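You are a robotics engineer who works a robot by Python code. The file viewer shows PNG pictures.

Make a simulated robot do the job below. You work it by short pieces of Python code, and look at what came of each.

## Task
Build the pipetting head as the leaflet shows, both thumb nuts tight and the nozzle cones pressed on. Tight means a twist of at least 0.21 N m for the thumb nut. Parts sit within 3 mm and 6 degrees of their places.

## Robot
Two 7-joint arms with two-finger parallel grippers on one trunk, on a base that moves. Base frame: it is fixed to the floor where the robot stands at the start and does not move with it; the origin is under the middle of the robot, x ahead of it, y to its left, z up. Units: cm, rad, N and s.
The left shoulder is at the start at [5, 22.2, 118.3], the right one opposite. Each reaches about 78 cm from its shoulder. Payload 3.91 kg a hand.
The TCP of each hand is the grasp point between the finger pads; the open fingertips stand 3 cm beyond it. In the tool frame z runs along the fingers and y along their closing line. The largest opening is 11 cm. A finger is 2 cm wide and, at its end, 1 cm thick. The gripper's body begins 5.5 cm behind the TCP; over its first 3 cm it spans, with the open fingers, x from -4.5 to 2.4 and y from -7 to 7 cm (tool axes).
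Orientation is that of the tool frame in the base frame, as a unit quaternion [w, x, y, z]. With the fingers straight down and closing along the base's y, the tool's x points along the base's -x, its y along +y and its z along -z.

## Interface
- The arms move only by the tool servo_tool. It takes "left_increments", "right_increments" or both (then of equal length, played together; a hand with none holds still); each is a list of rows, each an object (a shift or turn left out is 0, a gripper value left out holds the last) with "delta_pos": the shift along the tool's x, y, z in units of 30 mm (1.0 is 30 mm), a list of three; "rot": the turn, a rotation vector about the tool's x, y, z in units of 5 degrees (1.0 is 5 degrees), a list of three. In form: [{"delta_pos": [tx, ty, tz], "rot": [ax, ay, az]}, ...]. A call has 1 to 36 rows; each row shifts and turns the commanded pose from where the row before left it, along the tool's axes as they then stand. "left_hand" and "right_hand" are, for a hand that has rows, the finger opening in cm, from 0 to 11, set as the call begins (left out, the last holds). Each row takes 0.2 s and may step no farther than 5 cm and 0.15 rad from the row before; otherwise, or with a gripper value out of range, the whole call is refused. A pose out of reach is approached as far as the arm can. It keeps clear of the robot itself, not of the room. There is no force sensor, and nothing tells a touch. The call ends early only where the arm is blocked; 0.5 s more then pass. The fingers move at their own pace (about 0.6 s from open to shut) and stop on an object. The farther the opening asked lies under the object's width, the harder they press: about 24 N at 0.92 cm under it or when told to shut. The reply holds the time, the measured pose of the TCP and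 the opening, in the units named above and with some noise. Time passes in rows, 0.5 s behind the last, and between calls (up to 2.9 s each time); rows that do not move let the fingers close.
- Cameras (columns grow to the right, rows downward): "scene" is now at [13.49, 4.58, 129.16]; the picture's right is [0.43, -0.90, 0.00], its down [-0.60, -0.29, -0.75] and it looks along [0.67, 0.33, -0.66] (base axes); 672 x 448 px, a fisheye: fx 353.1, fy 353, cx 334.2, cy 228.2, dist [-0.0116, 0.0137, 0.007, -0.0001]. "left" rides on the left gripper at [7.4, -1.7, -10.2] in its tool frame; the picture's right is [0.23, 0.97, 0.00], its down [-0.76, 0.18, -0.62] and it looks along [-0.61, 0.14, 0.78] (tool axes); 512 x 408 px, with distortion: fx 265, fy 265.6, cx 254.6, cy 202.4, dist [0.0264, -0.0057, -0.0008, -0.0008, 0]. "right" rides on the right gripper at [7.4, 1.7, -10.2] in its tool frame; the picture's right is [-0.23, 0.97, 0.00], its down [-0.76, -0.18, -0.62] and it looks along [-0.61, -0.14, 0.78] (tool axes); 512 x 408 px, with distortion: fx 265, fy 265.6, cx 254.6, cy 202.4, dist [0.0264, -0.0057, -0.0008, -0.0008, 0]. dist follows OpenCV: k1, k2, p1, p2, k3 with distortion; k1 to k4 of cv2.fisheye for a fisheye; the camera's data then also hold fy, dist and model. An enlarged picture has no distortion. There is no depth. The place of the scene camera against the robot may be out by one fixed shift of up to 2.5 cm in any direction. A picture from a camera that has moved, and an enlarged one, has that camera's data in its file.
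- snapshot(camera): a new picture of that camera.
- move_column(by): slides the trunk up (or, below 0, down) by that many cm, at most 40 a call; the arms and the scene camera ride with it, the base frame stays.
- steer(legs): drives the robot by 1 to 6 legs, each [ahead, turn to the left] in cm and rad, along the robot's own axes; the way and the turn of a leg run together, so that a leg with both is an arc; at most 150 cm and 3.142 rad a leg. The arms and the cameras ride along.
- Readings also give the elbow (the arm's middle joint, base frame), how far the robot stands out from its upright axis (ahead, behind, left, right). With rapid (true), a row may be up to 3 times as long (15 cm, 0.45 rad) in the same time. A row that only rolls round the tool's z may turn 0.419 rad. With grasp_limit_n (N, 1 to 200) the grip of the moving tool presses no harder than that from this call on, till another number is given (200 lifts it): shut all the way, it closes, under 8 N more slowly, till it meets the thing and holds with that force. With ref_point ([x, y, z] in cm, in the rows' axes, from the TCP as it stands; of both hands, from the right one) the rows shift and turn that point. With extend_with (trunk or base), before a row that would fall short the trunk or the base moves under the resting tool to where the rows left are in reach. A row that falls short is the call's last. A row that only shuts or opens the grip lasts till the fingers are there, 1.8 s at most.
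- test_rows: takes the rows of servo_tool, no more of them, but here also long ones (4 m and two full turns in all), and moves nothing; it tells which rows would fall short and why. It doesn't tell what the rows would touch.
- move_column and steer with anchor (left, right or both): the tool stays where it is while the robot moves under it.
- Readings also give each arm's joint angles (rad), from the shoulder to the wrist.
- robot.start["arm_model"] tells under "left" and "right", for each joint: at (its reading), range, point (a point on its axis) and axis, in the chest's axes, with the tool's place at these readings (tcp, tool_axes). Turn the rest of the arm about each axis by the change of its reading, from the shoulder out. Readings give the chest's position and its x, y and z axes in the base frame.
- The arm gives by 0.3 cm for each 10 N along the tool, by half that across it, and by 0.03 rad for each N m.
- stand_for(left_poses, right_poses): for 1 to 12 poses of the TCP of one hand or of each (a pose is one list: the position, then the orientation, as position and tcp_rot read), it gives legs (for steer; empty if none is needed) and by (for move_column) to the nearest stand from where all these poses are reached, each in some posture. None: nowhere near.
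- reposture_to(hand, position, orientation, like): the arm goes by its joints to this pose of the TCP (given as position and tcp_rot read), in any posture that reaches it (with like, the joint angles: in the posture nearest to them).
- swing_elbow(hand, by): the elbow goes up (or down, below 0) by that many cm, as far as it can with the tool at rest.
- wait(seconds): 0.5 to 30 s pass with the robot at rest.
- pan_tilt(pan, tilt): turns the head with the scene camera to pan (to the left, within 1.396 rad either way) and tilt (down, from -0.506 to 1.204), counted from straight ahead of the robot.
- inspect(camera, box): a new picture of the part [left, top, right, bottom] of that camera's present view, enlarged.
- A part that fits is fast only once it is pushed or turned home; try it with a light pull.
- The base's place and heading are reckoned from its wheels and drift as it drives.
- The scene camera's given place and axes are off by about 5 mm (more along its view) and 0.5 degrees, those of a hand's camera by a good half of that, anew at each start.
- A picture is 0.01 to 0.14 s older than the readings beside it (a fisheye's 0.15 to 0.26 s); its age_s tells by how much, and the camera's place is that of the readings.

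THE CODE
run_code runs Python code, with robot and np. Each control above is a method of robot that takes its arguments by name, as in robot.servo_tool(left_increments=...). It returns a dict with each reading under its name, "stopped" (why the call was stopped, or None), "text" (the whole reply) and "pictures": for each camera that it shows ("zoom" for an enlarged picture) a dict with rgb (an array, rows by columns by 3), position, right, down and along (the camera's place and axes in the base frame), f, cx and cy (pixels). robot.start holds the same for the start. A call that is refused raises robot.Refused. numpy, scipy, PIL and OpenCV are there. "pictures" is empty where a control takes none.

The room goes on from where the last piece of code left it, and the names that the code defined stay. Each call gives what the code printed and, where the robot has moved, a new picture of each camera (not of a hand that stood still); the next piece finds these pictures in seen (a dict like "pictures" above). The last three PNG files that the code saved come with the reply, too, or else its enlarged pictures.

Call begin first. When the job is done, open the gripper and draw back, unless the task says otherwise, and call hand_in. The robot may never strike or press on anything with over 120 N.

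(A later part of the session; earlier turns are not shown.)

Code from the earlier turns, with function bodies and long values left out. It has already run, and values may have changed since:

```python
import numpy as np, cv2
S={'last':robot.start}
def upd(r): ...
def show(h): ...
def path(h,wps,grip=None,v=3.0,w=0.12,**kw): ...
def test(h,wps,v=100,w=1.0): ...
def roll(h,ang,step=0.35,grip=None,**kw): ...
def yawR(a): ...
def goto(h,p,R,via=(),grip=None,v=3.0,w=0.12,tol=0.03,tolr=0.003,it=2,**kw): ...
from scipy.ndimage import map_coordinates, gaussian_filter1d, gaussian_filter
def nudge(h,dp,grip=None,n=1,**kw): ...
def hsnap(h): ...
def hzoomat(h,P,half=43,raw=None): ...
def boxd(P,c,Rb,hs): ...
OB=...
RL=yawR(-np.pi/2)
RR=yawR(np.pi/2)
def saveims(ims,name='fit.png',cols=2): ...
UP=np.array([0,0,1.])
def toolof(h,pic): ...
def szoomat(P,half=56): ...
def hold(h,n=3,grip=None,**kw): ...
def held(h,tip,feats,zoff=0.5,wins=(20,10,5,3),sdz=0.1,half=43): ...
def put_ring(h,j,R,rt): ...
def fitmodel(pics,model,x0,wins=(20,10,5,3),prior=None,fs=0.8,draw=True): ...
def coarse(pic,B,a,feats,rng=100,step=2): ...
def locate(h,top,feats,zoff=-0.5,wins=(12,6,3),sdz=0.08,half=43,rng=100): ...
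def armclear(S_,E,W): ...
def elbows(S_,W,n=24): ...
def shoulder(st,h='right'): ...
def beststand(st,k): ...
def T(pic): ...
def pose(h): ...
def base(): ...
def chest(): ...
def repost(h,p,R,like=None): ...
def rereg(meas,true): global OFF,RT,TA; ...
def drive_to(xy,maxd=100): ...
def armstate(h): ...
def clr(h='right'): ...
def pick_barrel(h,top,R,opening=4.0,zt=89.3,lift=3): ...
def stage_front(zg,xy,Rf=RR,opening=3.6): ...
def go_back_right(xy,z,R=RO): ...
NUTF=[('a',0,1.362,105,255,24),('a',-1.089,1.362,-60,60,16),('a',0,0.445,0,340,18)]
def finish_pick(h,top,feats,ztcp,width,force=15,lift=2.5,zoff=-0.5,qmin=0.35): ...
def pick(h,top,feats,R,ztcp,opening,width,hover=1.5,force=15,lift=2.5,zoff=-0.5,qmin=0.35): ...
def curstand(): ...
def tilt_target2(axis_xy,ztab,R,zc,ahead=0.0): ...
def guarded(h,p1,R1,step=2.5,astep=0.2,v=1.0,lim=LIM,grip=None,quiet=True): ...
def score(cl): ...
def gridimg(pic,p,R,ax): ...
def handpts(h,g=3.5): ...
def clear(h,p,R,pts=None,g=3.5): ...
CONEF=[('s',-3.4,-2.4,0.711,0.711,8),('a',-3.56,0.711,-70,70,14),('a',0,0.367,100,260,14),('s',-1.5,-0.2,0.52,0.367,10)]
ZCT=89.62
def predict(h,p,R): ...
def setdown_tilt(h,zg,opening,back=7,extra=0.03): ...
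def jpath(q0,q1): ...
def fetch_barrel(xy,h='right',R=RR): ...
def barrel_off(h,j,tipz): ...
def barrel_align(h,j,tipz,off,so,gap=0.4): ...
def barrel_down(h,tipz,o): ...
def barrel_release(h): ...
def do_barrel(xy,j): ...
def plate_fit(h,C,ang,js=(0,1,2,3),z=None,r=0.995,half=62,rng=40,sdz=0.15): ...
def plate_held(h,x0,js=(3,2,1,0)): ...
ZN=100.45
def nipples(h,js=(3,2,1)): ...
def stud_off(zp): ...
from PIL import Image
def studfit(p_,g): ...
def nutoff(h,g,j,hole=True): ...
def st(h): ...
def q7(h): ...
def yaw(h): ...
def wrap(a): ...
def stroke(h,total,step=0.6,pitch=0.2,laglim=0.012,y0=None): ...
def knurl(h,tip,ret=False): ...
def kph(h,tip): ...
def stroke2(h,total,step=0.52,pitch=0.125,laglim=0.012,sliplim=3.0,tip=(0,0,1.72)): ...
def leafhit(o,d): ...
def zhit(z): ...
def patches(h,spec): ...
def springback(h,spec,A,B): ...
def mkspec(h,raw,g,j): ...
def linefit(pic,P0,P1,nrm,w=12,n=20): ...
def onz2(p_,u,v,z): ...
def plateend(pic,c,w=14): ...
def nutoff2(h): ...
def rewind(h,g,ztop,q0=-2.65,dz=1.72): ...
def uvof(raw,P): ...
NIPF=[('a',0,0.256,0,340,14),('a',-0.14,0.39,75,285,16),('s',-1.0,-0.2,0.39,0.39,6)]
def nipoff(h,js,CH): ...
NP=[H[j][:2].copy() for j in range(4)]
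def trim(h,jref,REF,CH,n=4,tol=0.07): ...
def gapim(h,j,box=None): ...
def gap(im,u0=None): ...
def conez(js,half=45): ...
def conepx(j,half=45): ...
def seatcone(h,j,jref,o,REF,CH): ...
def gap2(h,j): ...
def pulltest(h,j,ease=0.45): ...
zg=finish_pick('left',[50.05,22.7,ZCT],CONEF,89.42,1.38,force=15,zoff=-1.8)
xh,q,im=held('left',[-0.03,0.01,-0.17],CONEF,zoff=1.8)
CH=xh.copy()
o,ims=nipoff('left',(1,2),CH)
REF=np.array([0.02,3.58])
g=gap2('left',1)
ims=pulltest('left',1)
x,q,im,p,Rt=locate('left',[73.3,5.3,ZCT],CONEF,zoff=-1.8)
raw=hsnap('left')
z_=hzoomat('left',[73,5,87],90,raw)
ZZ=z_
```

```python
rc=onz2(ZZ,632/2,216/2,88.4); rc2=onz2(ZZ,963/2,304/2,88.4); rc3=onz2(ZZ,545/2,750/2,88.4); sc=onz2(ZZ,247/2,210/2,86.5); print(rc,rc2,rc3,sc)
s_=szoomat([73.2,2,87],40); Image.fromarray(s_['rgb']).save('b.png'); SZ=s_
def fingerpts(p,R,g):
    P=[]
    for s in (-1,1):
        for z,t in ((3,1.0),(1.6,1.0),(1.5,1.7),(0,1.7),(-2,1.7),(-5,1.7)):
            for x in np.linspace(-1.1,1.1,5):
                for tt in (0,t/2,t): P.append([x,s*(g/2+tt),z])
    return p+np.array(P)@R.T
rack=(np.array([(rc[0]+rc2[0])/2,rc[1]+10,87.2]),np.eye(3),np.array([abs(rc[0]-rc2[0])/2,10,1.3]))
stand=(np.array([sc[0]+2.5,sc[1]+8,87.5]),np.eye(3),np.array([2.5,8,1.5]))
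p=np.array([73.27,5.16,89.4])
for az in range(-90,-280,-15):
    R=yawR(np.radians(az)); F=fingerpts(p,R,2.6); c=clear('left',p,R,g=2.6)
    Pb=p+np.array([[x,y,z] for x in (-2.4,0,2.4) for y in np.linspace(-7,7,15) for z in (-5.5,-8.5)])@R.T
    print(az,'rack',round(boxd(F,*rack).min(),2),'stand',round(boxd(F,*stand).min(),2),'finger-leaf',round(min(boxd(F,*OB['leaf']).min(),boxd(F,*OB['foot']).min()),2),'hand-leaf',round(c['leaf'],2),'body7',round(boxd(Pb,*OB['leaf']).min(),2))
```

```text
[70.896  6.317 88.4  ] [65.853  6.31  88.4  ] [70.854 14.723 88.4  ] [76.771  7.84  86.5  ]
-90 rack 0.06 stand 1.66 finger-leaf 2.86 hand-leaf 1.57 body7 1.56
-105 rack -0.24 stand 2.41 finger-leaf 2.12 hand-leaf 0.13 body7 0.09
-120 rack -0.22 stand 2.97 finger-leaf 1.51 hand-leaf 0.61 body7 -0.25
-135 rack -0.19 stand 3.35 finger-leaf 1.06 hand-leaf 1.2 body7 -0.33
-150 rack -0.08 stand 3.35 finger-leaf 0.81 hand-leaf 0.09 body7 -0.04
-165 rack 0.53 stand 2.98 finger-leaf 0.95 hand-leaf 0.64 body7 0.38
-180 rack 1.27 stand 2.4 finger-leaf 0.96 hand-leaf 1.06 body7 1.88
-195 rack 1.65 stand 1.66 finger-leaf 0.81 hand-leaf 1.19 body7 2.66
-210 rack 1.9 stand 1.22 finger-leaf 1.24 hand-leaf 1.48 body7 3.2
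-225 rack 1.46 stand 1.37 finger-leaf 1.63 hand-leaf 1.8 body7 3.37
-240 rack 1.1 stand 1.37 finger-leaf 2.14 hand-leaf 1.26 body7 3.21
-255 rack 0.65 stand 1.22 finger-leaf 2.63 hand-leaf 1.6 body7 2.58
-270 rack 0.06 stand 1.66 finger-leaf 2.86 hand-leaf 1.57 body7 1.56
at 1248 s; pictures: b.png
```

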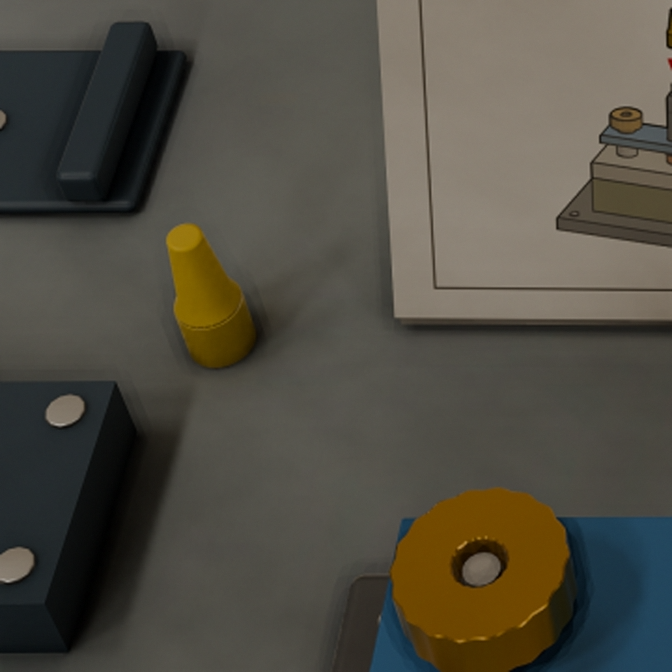

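```python
R3=yawR(np.radians(-217))
roll('left',np.radians(127),step=0.3); show('left')
print(test('left',[(np.array([73.27,5.16,100]),R3),(np.array([73.27,5.16,89.4]),R3)]))
goto('left',[73.27,5.2,95.0],R3,via=[(np.array([73.27,5.4,101.]),R3)],grip=2.6,v=1.5,it=0); show('left'); clr('left')
x,q,im,p,Rt=locate('left',[73.27,5.16,ZCT],CONEF,zoff=-1.8); print(x,q,p); saveims([im])
```

```text
left [ 69.038   9.943 103.85 ] z [-0.001 -0.002 -1.   ] x [-0.799  0.601 -0.   ] grip 2.81 q [1.525, 0.941, -1.375, 1.881, -1.545, 1.73, -2.834] t 1250.4
every row is in reach
left [73.235  5.224 94.95 ] z [-0.003 -0.001 -1.   ] x [-0.801  0.599  0.002] grip 2.6 q [1.396, 0.733, -1.459, 1.676, -1.698, 1.578, -2.838] t 1253.0
elbow [ 54.7  27.6 113.9] {'leaf': 3.6, 'foot': 6.3, 'wedge': 9.1, 'wall': 27.2, 'shelf': 75.6, 'tray': 34.9, 'table': 14.4}
[73.12   5.003 89.704] 0.9375 [73.276  5.281 95.04 ]
at 1253 s; pictures: scene, left, fit.png
```

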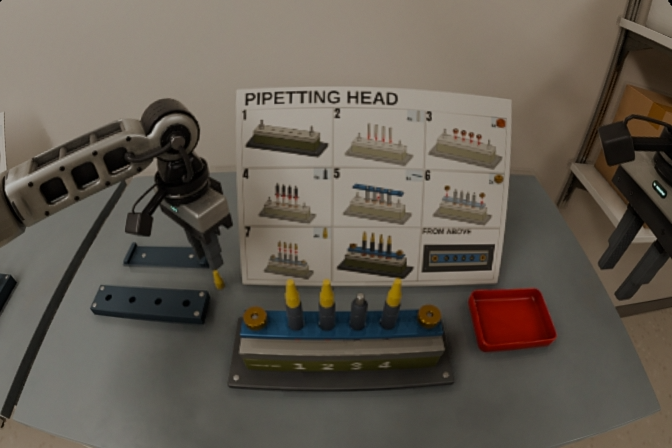

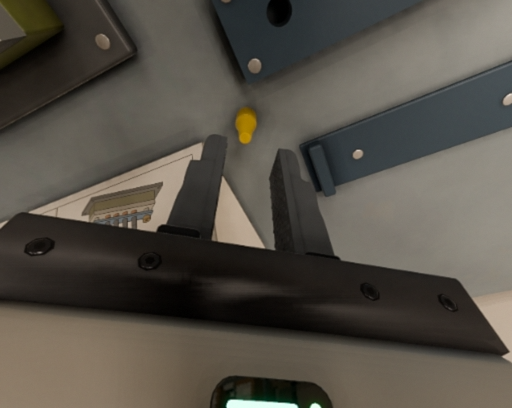

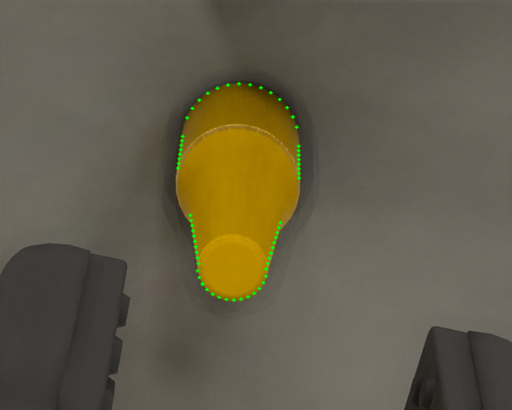

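```python
zg=finish_pick('left',[73.15,5.05,ZCT],CONEF,89.45,1.38,force=15,zoff=-1.8); print(zg); show('left')
hold('left',3,grip=0,grasp_limit_n=200)
path('left',[(np.array([73.1,5.2,96.]),R3),(np.array([68,8,106.]),R3)],v=2); roll('left',-np.radians(127),step=0.3); show('left')
xh,q,im=held('left',[-0.03,0.01,-0.17],CONEF,zoff=1.8); print(xh,q); CH=xh.copy(); saveims([im])
```

```text
part [73.121  5.003 89.7  ] 0.91 tool [73.276  5.281 95.04 ]
part [73.15   4.94  89.627] 0.84 tool [73.09   4.887 90.006]
left [73.146  4.958 89.57 ] z [-0.003 -0.001 -1.   ] x [-0.801  0.599  0.002] grip 1.37 q [1.302, 0.714, -1.504, 1.641, -1.778, 1.475, -2.843] t 1257.3
89.56999999999996
left [73.135  5.201 92.13 ] z [-0.003 -0.001 -1.   ] x [-0.801  0.599  0.002] grip 1.37 q [1.344, 0.724, -1.482, 1.667, -1.744, 1.525, -2.834] t 1258.4
left [ 67.911   8.065 106.   ] z [ 0.004  0.001 -1.   ] x [-0.003 -1.    -0.001] grip 1.35 q [1.634, 0.902, -1.405, 1.913, -1.464, 1.759, -0.538] t 1263.2
[-0.009  0.011 -0.201] 0.75
at 1263 s; pictures: scene, left, fit.png
```

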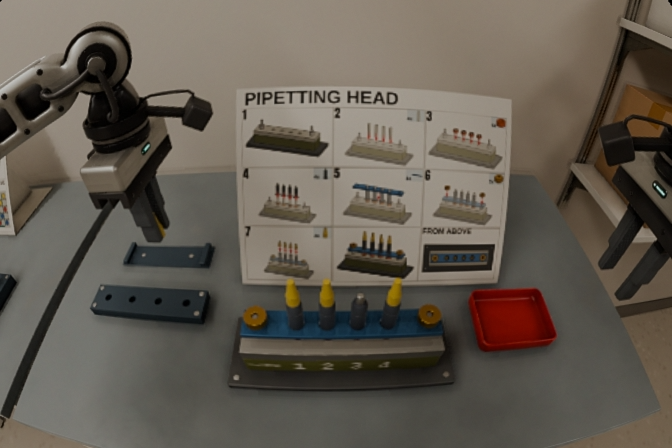

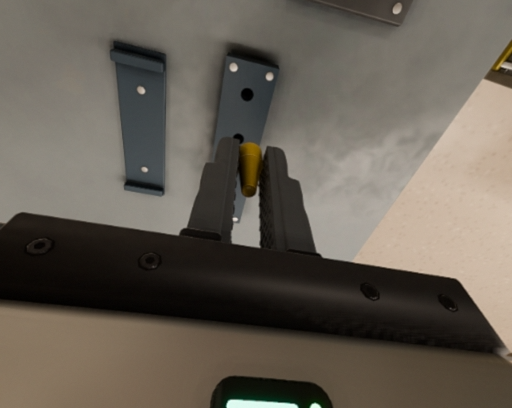

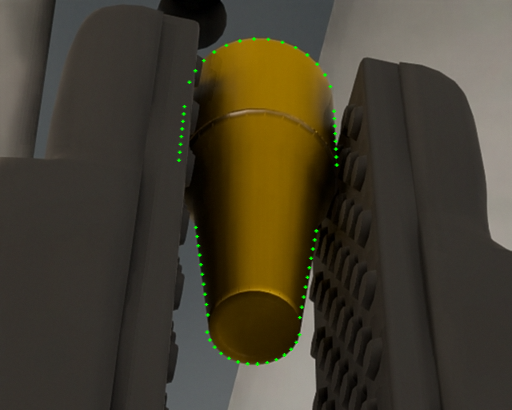

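```python
def nipoff(h,js,CH):
    raw=hsnap(h); out={}; ims=[]
    for j in js:
        zz,F=(102.74,[('a',0,0.33,0,340,18),('a',-3.56,0.711,-70,70,14),('a',-2.25,0.711,110,250,14)]) if j==3 else (ZN,NIPF)
        g=np.r_[NP[j],zz]; z_=hzoomat(h,g-[0,0,1.5*(j==3)],43,raw)
        c=coarse(z_,g,UP,F,50)
        x,q,im=fitmodel([z_],lambda x,i:(np.r_[x,zz],UP,F),c[:2],wins=(5,3)); ims.append(im[0]); p,R=toolof(h,z_)
        b=p+R@(CH+[0,0,3.58]); out[j]=b[:2]-x; print(j,'tip',x,round(q,2),'mouth',b,'mouth-tip',out[j])
    out['z']=b[2]; return out,ims
path('left',[(np.array([62,0,108.5]),RL),(np.array([61.2,-15.95,108.5]),RL)],v=2.5)
goto('left',[61.2,-15.95,106.4],RL,v=1,it=0); show('left')
o,ims=nipoff('left',(2,3),CH); REF=o[3]-o[2]; print('ref',REF); saveims(ims)
```

```text
left [ 61.281 -16.024 106.45 ] z [-0.004  0.002 -1.   ] x [ 0.007 -1.    -0.002] grip 1.35 q [1.696, 0.183, -1.45, 1.778, -1.415, 1.686, 0.059] t 1267.0
2 tip [ 61.176 -16.099] 0.45 mouth [ 61.288 -16.132 103.036] mouth-tip [ 0.111 -0.033]
3 tip [ 61.157 -19.663] 0.35 mouth [ 61.288 -16.132 103.036] mouth-tip [0.131 3.531]
ref [0.02  3.564]
at 1267 s; pictures: scene, left, fit.png
```

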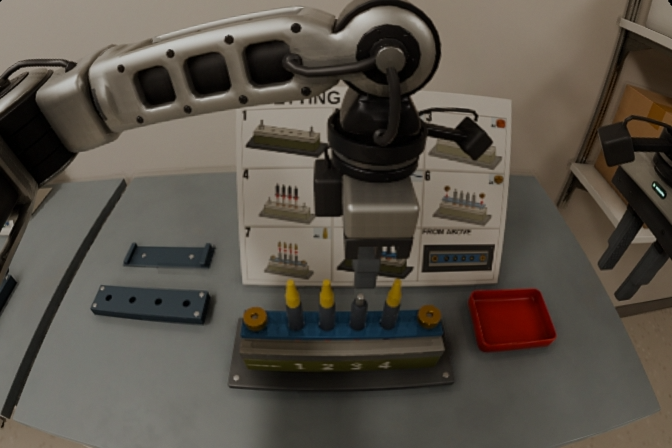

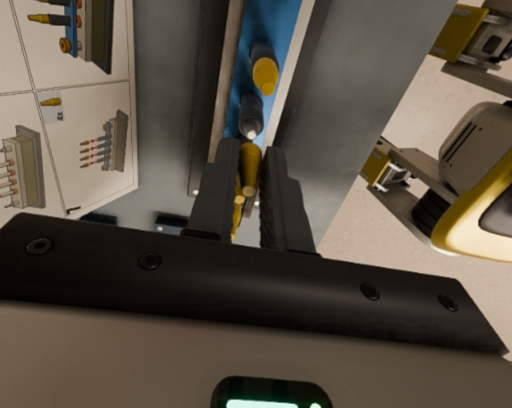

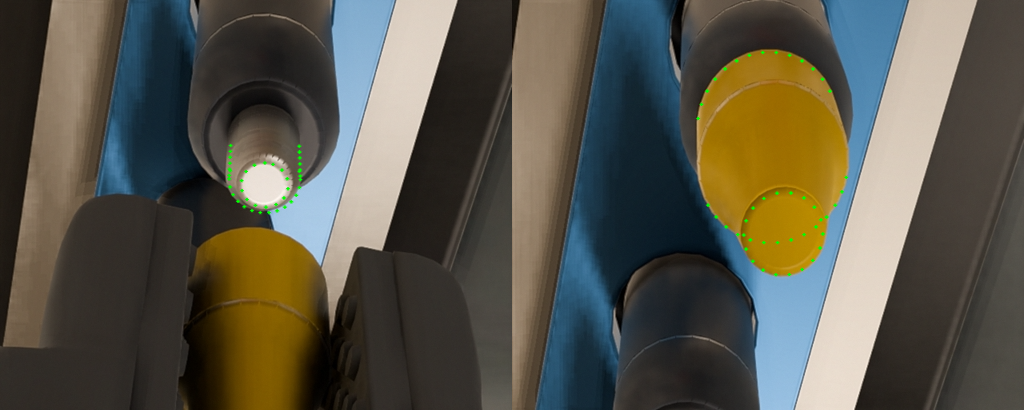

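```python
ims=seatcone('left',2,3,o,REF,CH)
g=gap2('left',2); saveims(ims+[g])
```

```text
left [ 61.202 -15.833 104.17 ] z [-0.006  0.001 -1.   ] x [ 0.007 -1.    -0.001] grip 1.35 q [1.66, 0.192, -1.485, 1.805, -1.457, 1.651, 0.068] t 1268.4
3 tip [ 61.113 -19.5  ] 0.41 mouth [ 61.099 -15.806 100.89 ] mouth-tip [-0.014  3.694]
err [-0.034  0.13 ]
3 tip [ 61.11  -19.505] 0.43 mouth [ 61.107 -15.81  100.917] mouth-tip [-0.002  3.695]
err [-0.022  0.13 ]
3 tip [ 61.173 -19.533] 0.35 mouth [ 61.306 -15.984 100.801] mouth-tip [0.132 3.549]
err [ 0.112 -0.015]
3 tip [ 61.188 -19.561] 0.39 mouth [ 61.138 -15.922 100.902] mouth-tip [-0.05   3.639]
err [-0.07   0.074]
3 tip [ 61.253 -19.489] 0.39 mouth [ 61.243 -15.917 100.728] mouth-tip [-0.01   3.571]
err [-0.03   0.007]
0.25 [ 61.267 -16.072 103.96 ] lag 0.0 1.35 
0.5 [ 61.349 -16.044 103.72 ] lag 0.01 1.35 
0.75 [ 61.135 -16.168 103.59 ] lag 0.13 1.35 
1.0 [ 61.103 -16.065 103.4  ] lag 0.19 1.35 
1.25 [ 61.266 -16.113 103.16 ] lag 0.2 1.35 
1.5 [ 61.2   -16.125 102.9  ] lag 0.19 1.35 
1.75 [ 61.168 -16.303 102.52 ] lag 0.06 1.35 
2.0 [ 61.126 -16.27  102.51 ] lag 0.3 1.35 
2.25 [ 61.135 -16.273 102.5  ] lag 0.54 1.35 
left [ 61.135 -16.273 102.5  ] z [ 0.     0.003 -1.   ] x [ 0.004 -1.    -0.003] grip 1.35 q [1.63, 0.19, -1.513, 1.812, -1.496, 1.625, 0.072] t 1276.8
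mouth z 99.1206272573381
mouth row 150 seam row 48 gap 102 grip 1.35 z 102.5
at 1277 s; pictures: scene, left, fit.png
```

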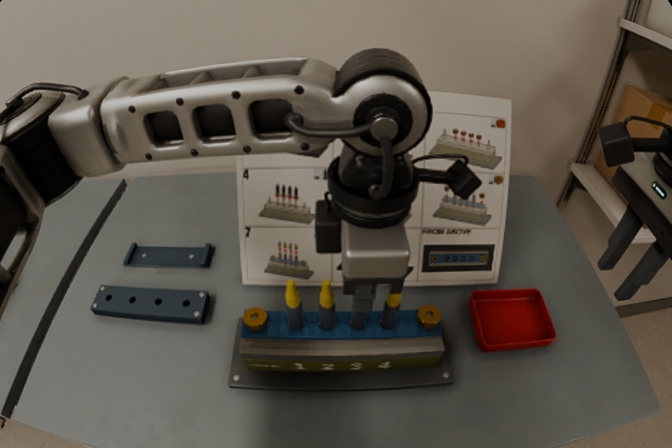

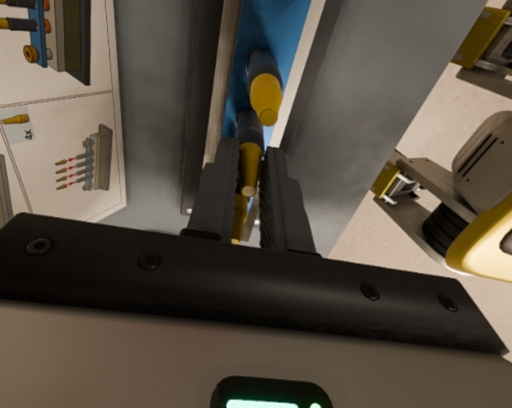

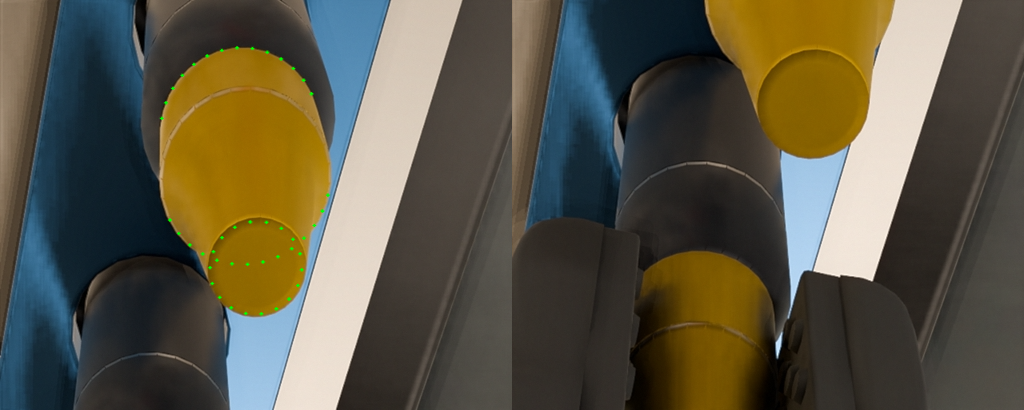

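```python
def gap2(h,j):
    im=gapim(h,j); a=im.astype(float); yel=((a[...,0]-a[...,2])>35)&(a[...,2]<0.35*a[...,0]); r0=195
    cols=[u for u in range(150,240) if yel[r0:,u].any()]; tops=np.array([r0+np.argmax(yel[r0:,u]) for u in cols])
    u=int(np.mean(np.array(cols)[tops<=tops.min()+2])); vb=int(tops.min())
    g=a[:,u-10:u+11].mean((1,2)); lo=max(vb-125,3); seg=g[lo:vb-45]; r=seg-gaussian_filter(seg,4); vs=lo+int(np.argmax(r[3:-3])+3)
    print('mouth row',vb,'seam row',vs,'gap',vb-vs,'grip',S['last'][h+'_grip_width'],'z',round(pose(h)[0][2],2)); return im
ims=pulltest('left',2)
nudge('left',[0,0,2],n=3); nudge('left',[0,0,3.8],n=3); path('left',[(np.array([59,0,109.5]),RL),(np.array([56,16,110.]),RL)],v=2.5); show('left')
for j in range(4): conepx(j)
saveims([ims[0],ims[2]])
s_=szoomat([61.2,-14.1,96.5],110); Image.fromarray(s_['rgb']).resize((1100,1100)).save('b.png')
```

```text
mouth row 251 seam row 162 gap 89 grip 1.41 z 102.53
mouth row 251 seam row 162 gap 89 grip 1.41 z 102.54
mouth row 232 seam row 146 gap 86 grip 1.42 z 102.91
mouth row 225 seam row 141 gap 84 grip 2.8 z 103.16
left [ 55.996  15.85  109.95 ] z [-0.002 -0.004 -1.   ] x [ 0.004 -1.     0.004] grip 2.8 q [1.66, 1.354, -1.206, 2.3, -1.239, 1.888, -0.548] t 1288.8
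cone 0 seam 477.9 mouth-seam 70.3 top-seam 276.3 px/cm 39.2
cone 1 seam 482.8 mouth-seam 71.7 top-seam 281.4 px/cm 39.8
cone 2 seam 479.0 mouth-seam 70.9 top-seam 278.4 px/cm 39.4
cone 3 seam 473.7 mouth-seam 69.2 top-seam 272.4 px/cm 38.6
at 1289 s; pictures: scene, left, fit.png, b.png
```

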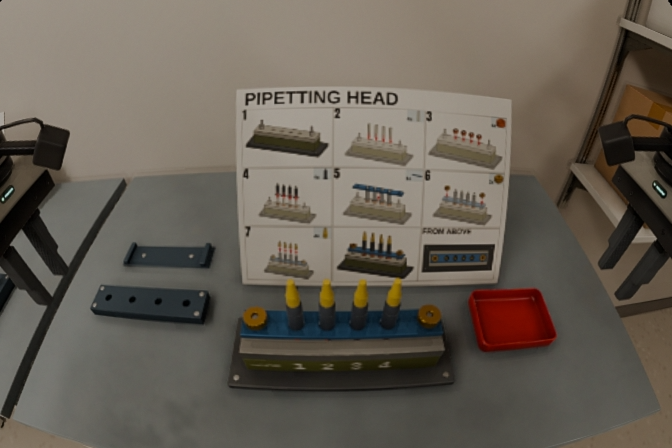

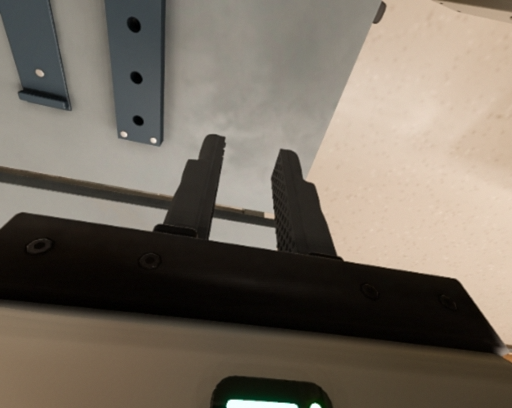

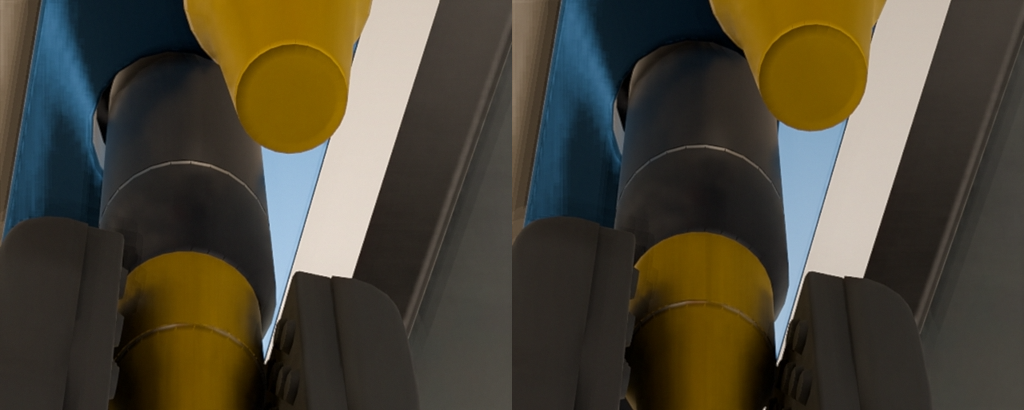

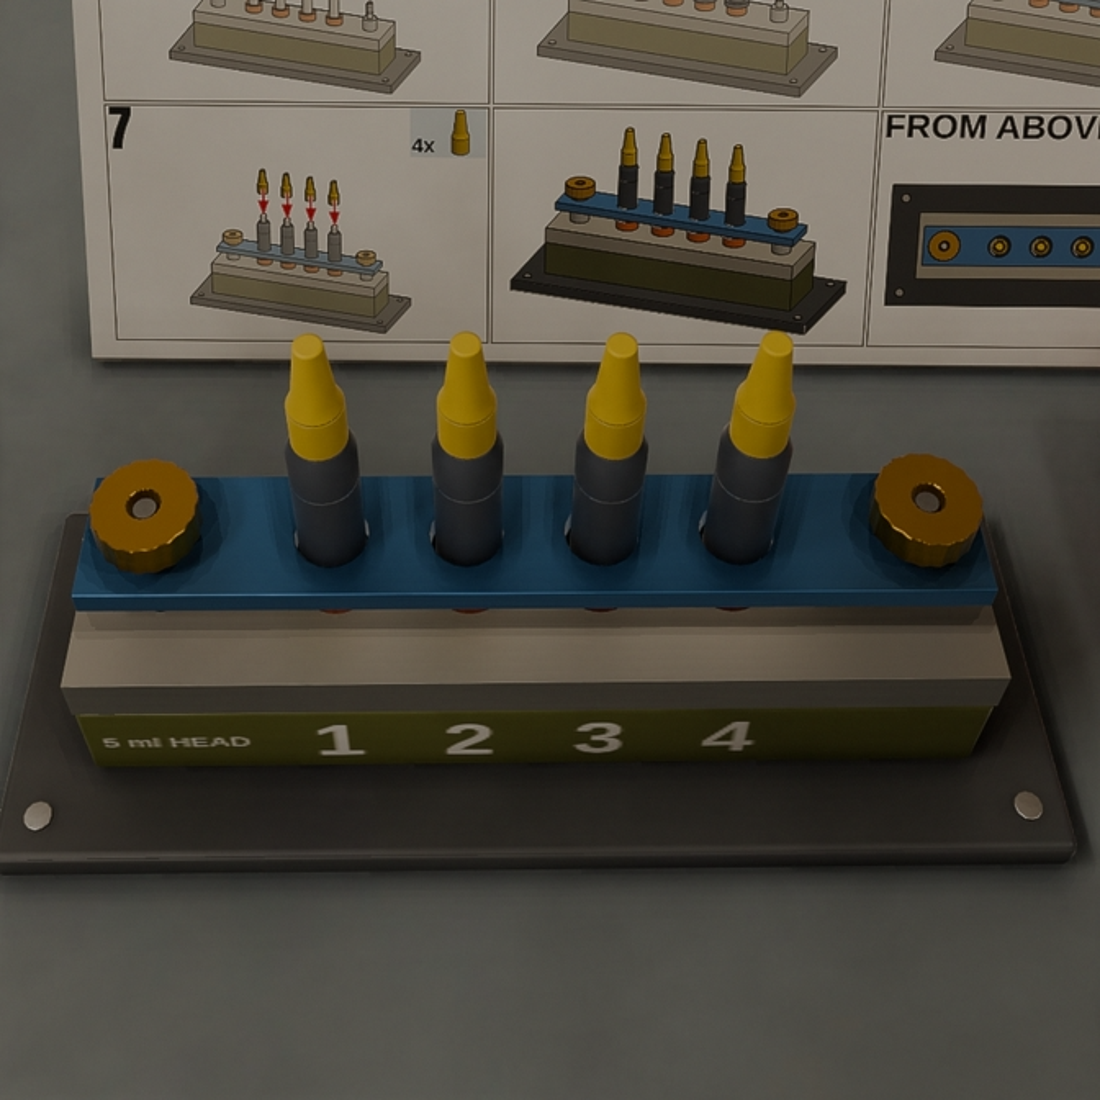

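```python
goto('right',[61.2,-24.4,102.0],RR,via=[(np.array([61.2,-27,109.]),RR),(np.array([61.2,-24.6,106.]),RR)],grip=3.8,v=2,it=0); show('right')
x,q,im,p,Rt=locate('right',[61.2,-24.4,96.15],NUTF,rng=40,sdz=0.1); print(x,q,p); assert q>0.4
nudge('right',[x[0]-p[0],x[1]-p[1],x[2]+1.8-p[2]],n=5); show('right')
for i in range(3):
    x,q,im,p,Rt=locate('right',[61.2,-24.4,96.15],NUTF,rng=30,sdz=0.15); e=Rt.T@(x-p); print('nut',x,round(q,2),'in tool',e)
    if i==2 or np.linalg.norm(e[:2])<0.07: break
    nudge('right',np.r_[0.6*(x-p)[:2],0],n=2)
hold('right',6,grip=0,grasp_limit_n=200); show('right')
why=stroke2('right',0.05,step=0.05,pitch=0,laglim=0.05,sliplim=20,tip=(0.01,0.01,1.78))
raw=hsnap('right')
spec=[(uvof(raw,[61.2,-24.4,96.1]),zhit(96.0),45),(uvof(raw,[61.2,-19.5,102.75]),zhit(102.7),70),((465,125),leafhit,190),((430,185),leafhit,130),((25,75),zhit(25),200),((45,230),zhit(0),120)]
A=patches('right',spec); y1=yaw('right'); show('right')
hold('right',4,grip=3.8); show('right'); y2=yaw('right'); print('yaw reading change',y2-y1)
B=patches('right',spec); sb=springback('right',spec,A,B)
```

```text
right [ 61.035 -24.395 102.   ] z [ 0.004 -0.002 -1.   ] x [-0.003  1.    -0.002] grip 3.77 q [1.546, 0.679, -1.45, 2.128, -1.534, 1.672, -0.138] t 1291.9
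[ 61.096 -24.509  96.145] 0.5862068965517241 [ 60.963 -24.451 101.874]
right [ 61.167 -24.372  98.15 ] z [ 0.003 -0.    -1.   ] x [-0.003  1.    -0.   ] grip 3.77 q [1.518, 0.684, -1.534, 2.129, -1.606, 1.597, -0.143] t 1293.3
nut [ 61.222 -24.37   96.07 ] 0.47 in tool [-0.06   0.069  1.871]
nut [ 61.24  -24.367  96.085] 0.48 in tool [-0.062  0.106  1.867]
nut [ 61.136 -24.355  96.115] 0.48 in tool [ 0.028 -0.004  1.797]
right [ 61.135 -24.446  97.83 ] z [ 0.003 -0.    -1.   ] x [-0.003  1.    -0.   ] grip 2.64 q [1.517, 0.688, -1.536, 2.128, -1.607, 1.595, -0.148] t 1296.0
phase 1.7 10.9 [ 0.031 -0.008  1.792]
0.05 [ 61.135 -24.446  97.83 ] lag 0.0116 grip 2.64 q7 -0.11 slip -0.4 amp 10.6 [0.047 0.003 1.772]
right [ 61.135 -24.446  97.83 ] z [ 0.001 -0.002 -1.   ] x [ 0.036  0.999 -0.002] grip 2.64 q [1.517, 0.686, -1.534, 2.126, -1.607, 1.597, -0.11] t 1296.6
right [ 61.23  -24.442  97.94 ] z [ 0.002 -0.003 -1.   ] x [ 0.048  0.999 -0.003] grip 3.76 q [1.518, 0.686, -1.532, 2.126, -1.606, 1.599, -0.096] t 1297.8
yaw reading change 0.012809638687907299
(252.0, 166.0) 5 [-1.57 -5.79] [33.89 26.27]
(190.0, 136.0) 6 [-16.06  -5.18] [1.93 2.96]
(465, 125) 8 [  2.31 -20.93] [0.93 1.78]
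(430, 185) 6 [  8.45 -18.56] [1.09 0.56]
(25, 75) 4 [15.52 20.32] [2.88 3.14]
(45, 230) 12 [25.34 11.99] [1.3  0.84]
move [0.013 0.005 0.112] rot [-0.    -0.    -0.015] rms 0.23 twist N m 0.5
at 1298 s; pictures: scene, right, fit.png
```

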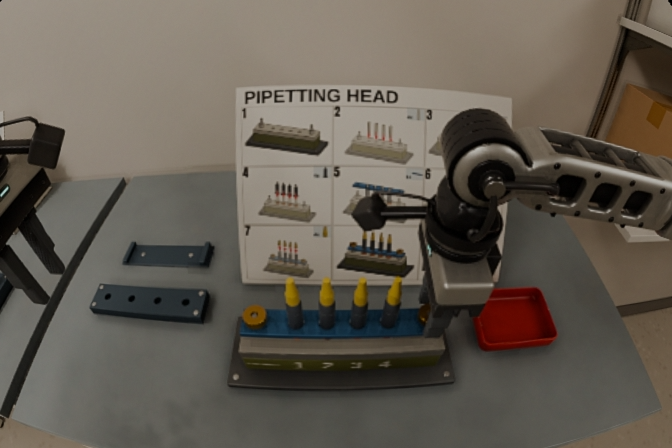

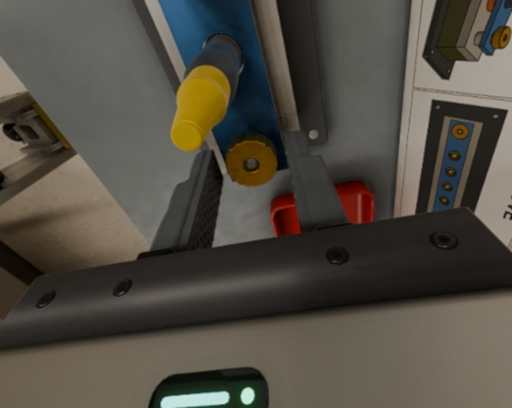

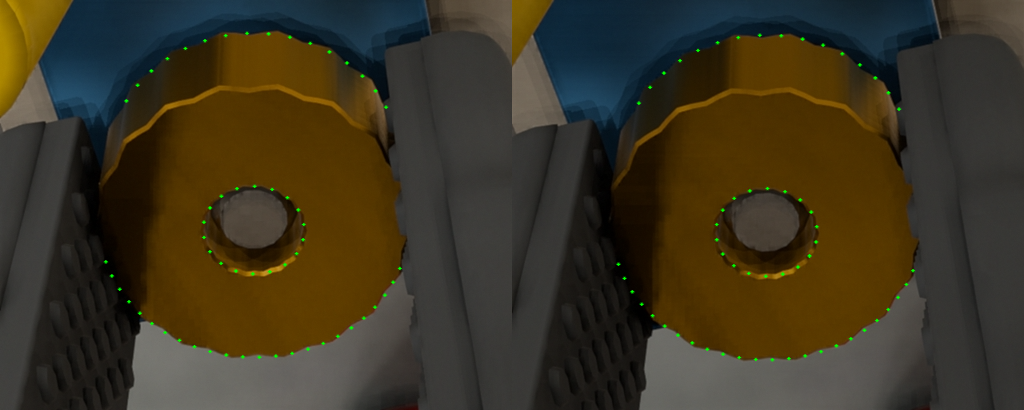

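```python
nudge('right',[0,0,3],n=3); nudge('right',[0,-1,7],n=4); show('right')
goto('right',[55,-43,111],RR,it=0); hold('right',3,grip=8); hold('left',3,grip=8); show('right'); show('left')
upd(robot.wait(seconds=3))
for j in range(4): conepx(j)
s_=szoomat([61.2,-14.1,96.5],115); Image.fromarray(s_['rgb']).resize((1100,1100)).save('b.png')
for l in (-4.0,-24.4):
    s_=szoomat([61.2,l,95.7],45); c=coarse(s_,[61.2,l,96.13],UP,NUTF,30)
    x,q,_=fitmodel([s_],lambda x,i:(np.r_[x,96.13],UP,NUTF),c[:2],wins=(6,3)); print('nut',x,round(q,2))
```

```text
right [ 61.239 -25.508 108.02 ] z [ 0.002 -0.003 -1.   ] x [ 0.048  0.999 -0.003] grip 3.76 q [1.693, 0.698, -1.368, 2.079, -1.351, 1.77, -0.122] t 1300.1
right [ 55.075 -43.239 110.94 ] z [-0.001  0.002 -1.   ] x [-0.004  1.     0.002] grip 8.0 q [1.744, 1.368, -1.236, 2.262, -1.201, 1.929, -0.616] t 1304.1
left [ 55.766  15.814 109.82 ] z [ 0.001 -0.002 -1.   ] x [ 0.004 -1.     0.002] grip 8.02 q [1.763, 1.354, -1.29, 2.297, -1.218, 1.883, -0.548] t 1304.1
cone 0 seam 484.2 mouth-seam 72.0 top-seam 282.1 px/cm 40.3
cone 1 seam 489.5 mouth-seam 73.6 top-seam 287.7 px/cm 40.9
cone 2 seam 486.7 mouth-seam 72.7 top-seam 285.4 px/cm 40.6
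cone 3 seam 481.6 mouth-seam 71.5 top-seam 280.2 px/cm 39.8
nut [61.103 -3.827] 0.9
nut [ 61.032 -24.307] 0.81
at 1307 s; pictures: scene, right, left, b.png
```

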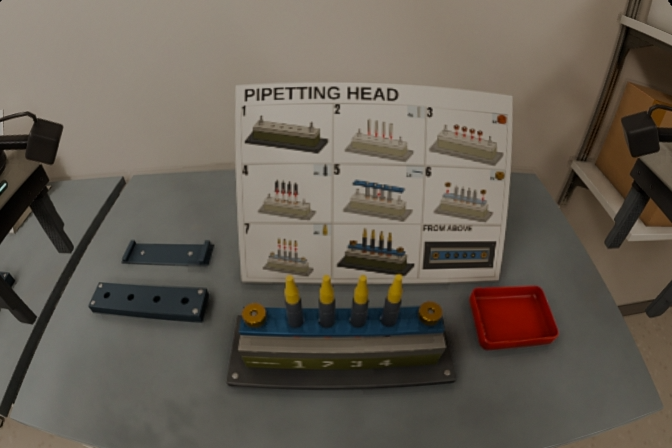

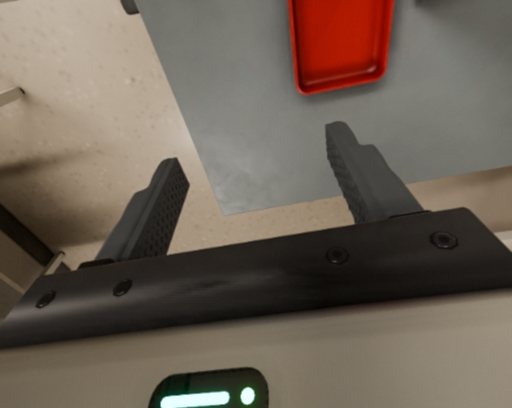

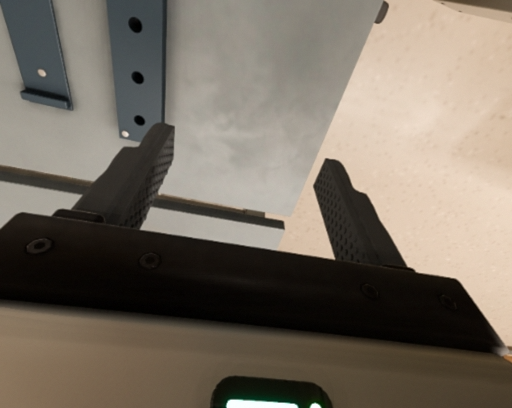

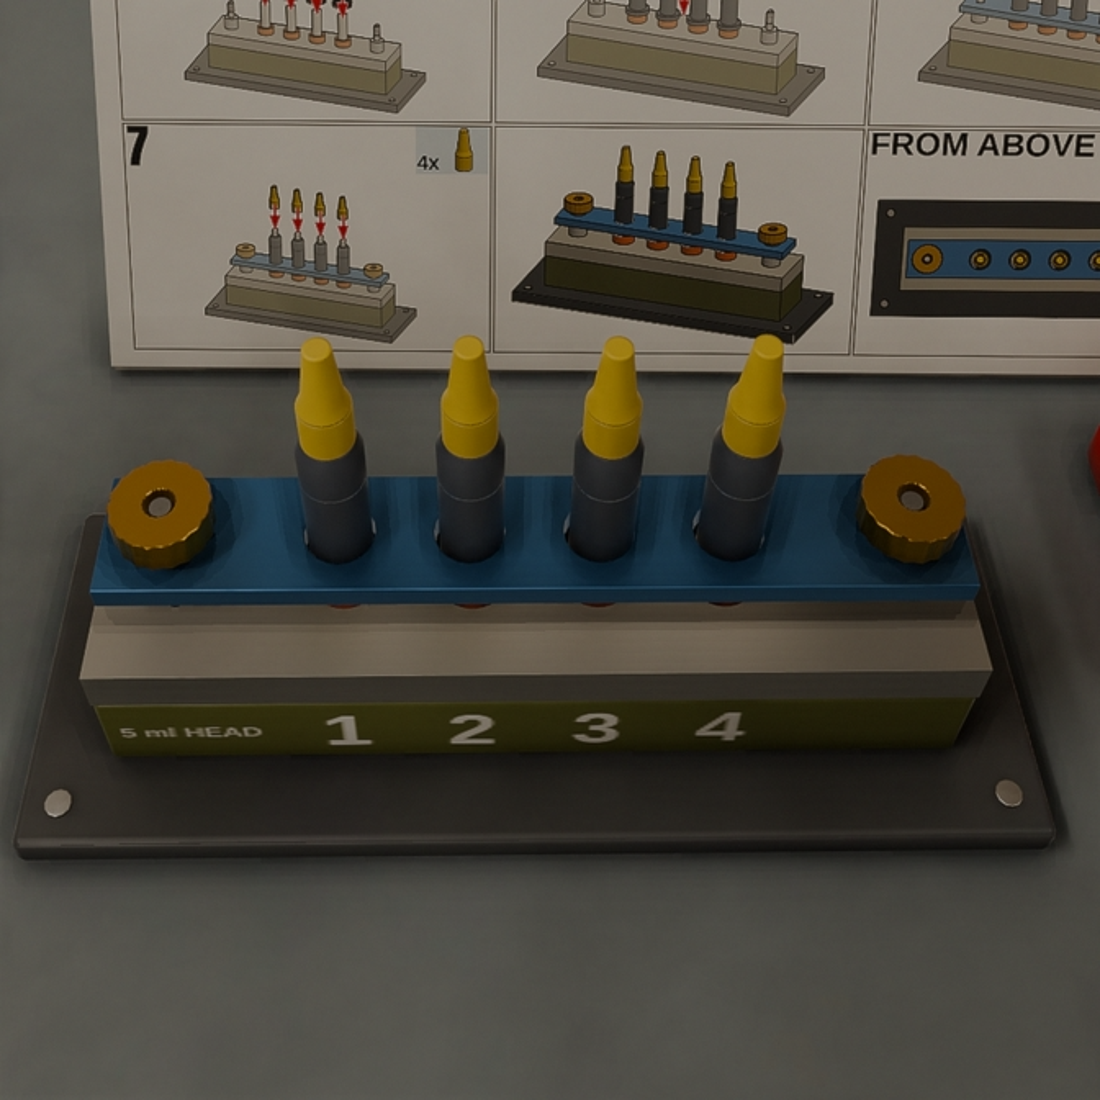

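Request:
hand_in()

```text
Handed in.
```

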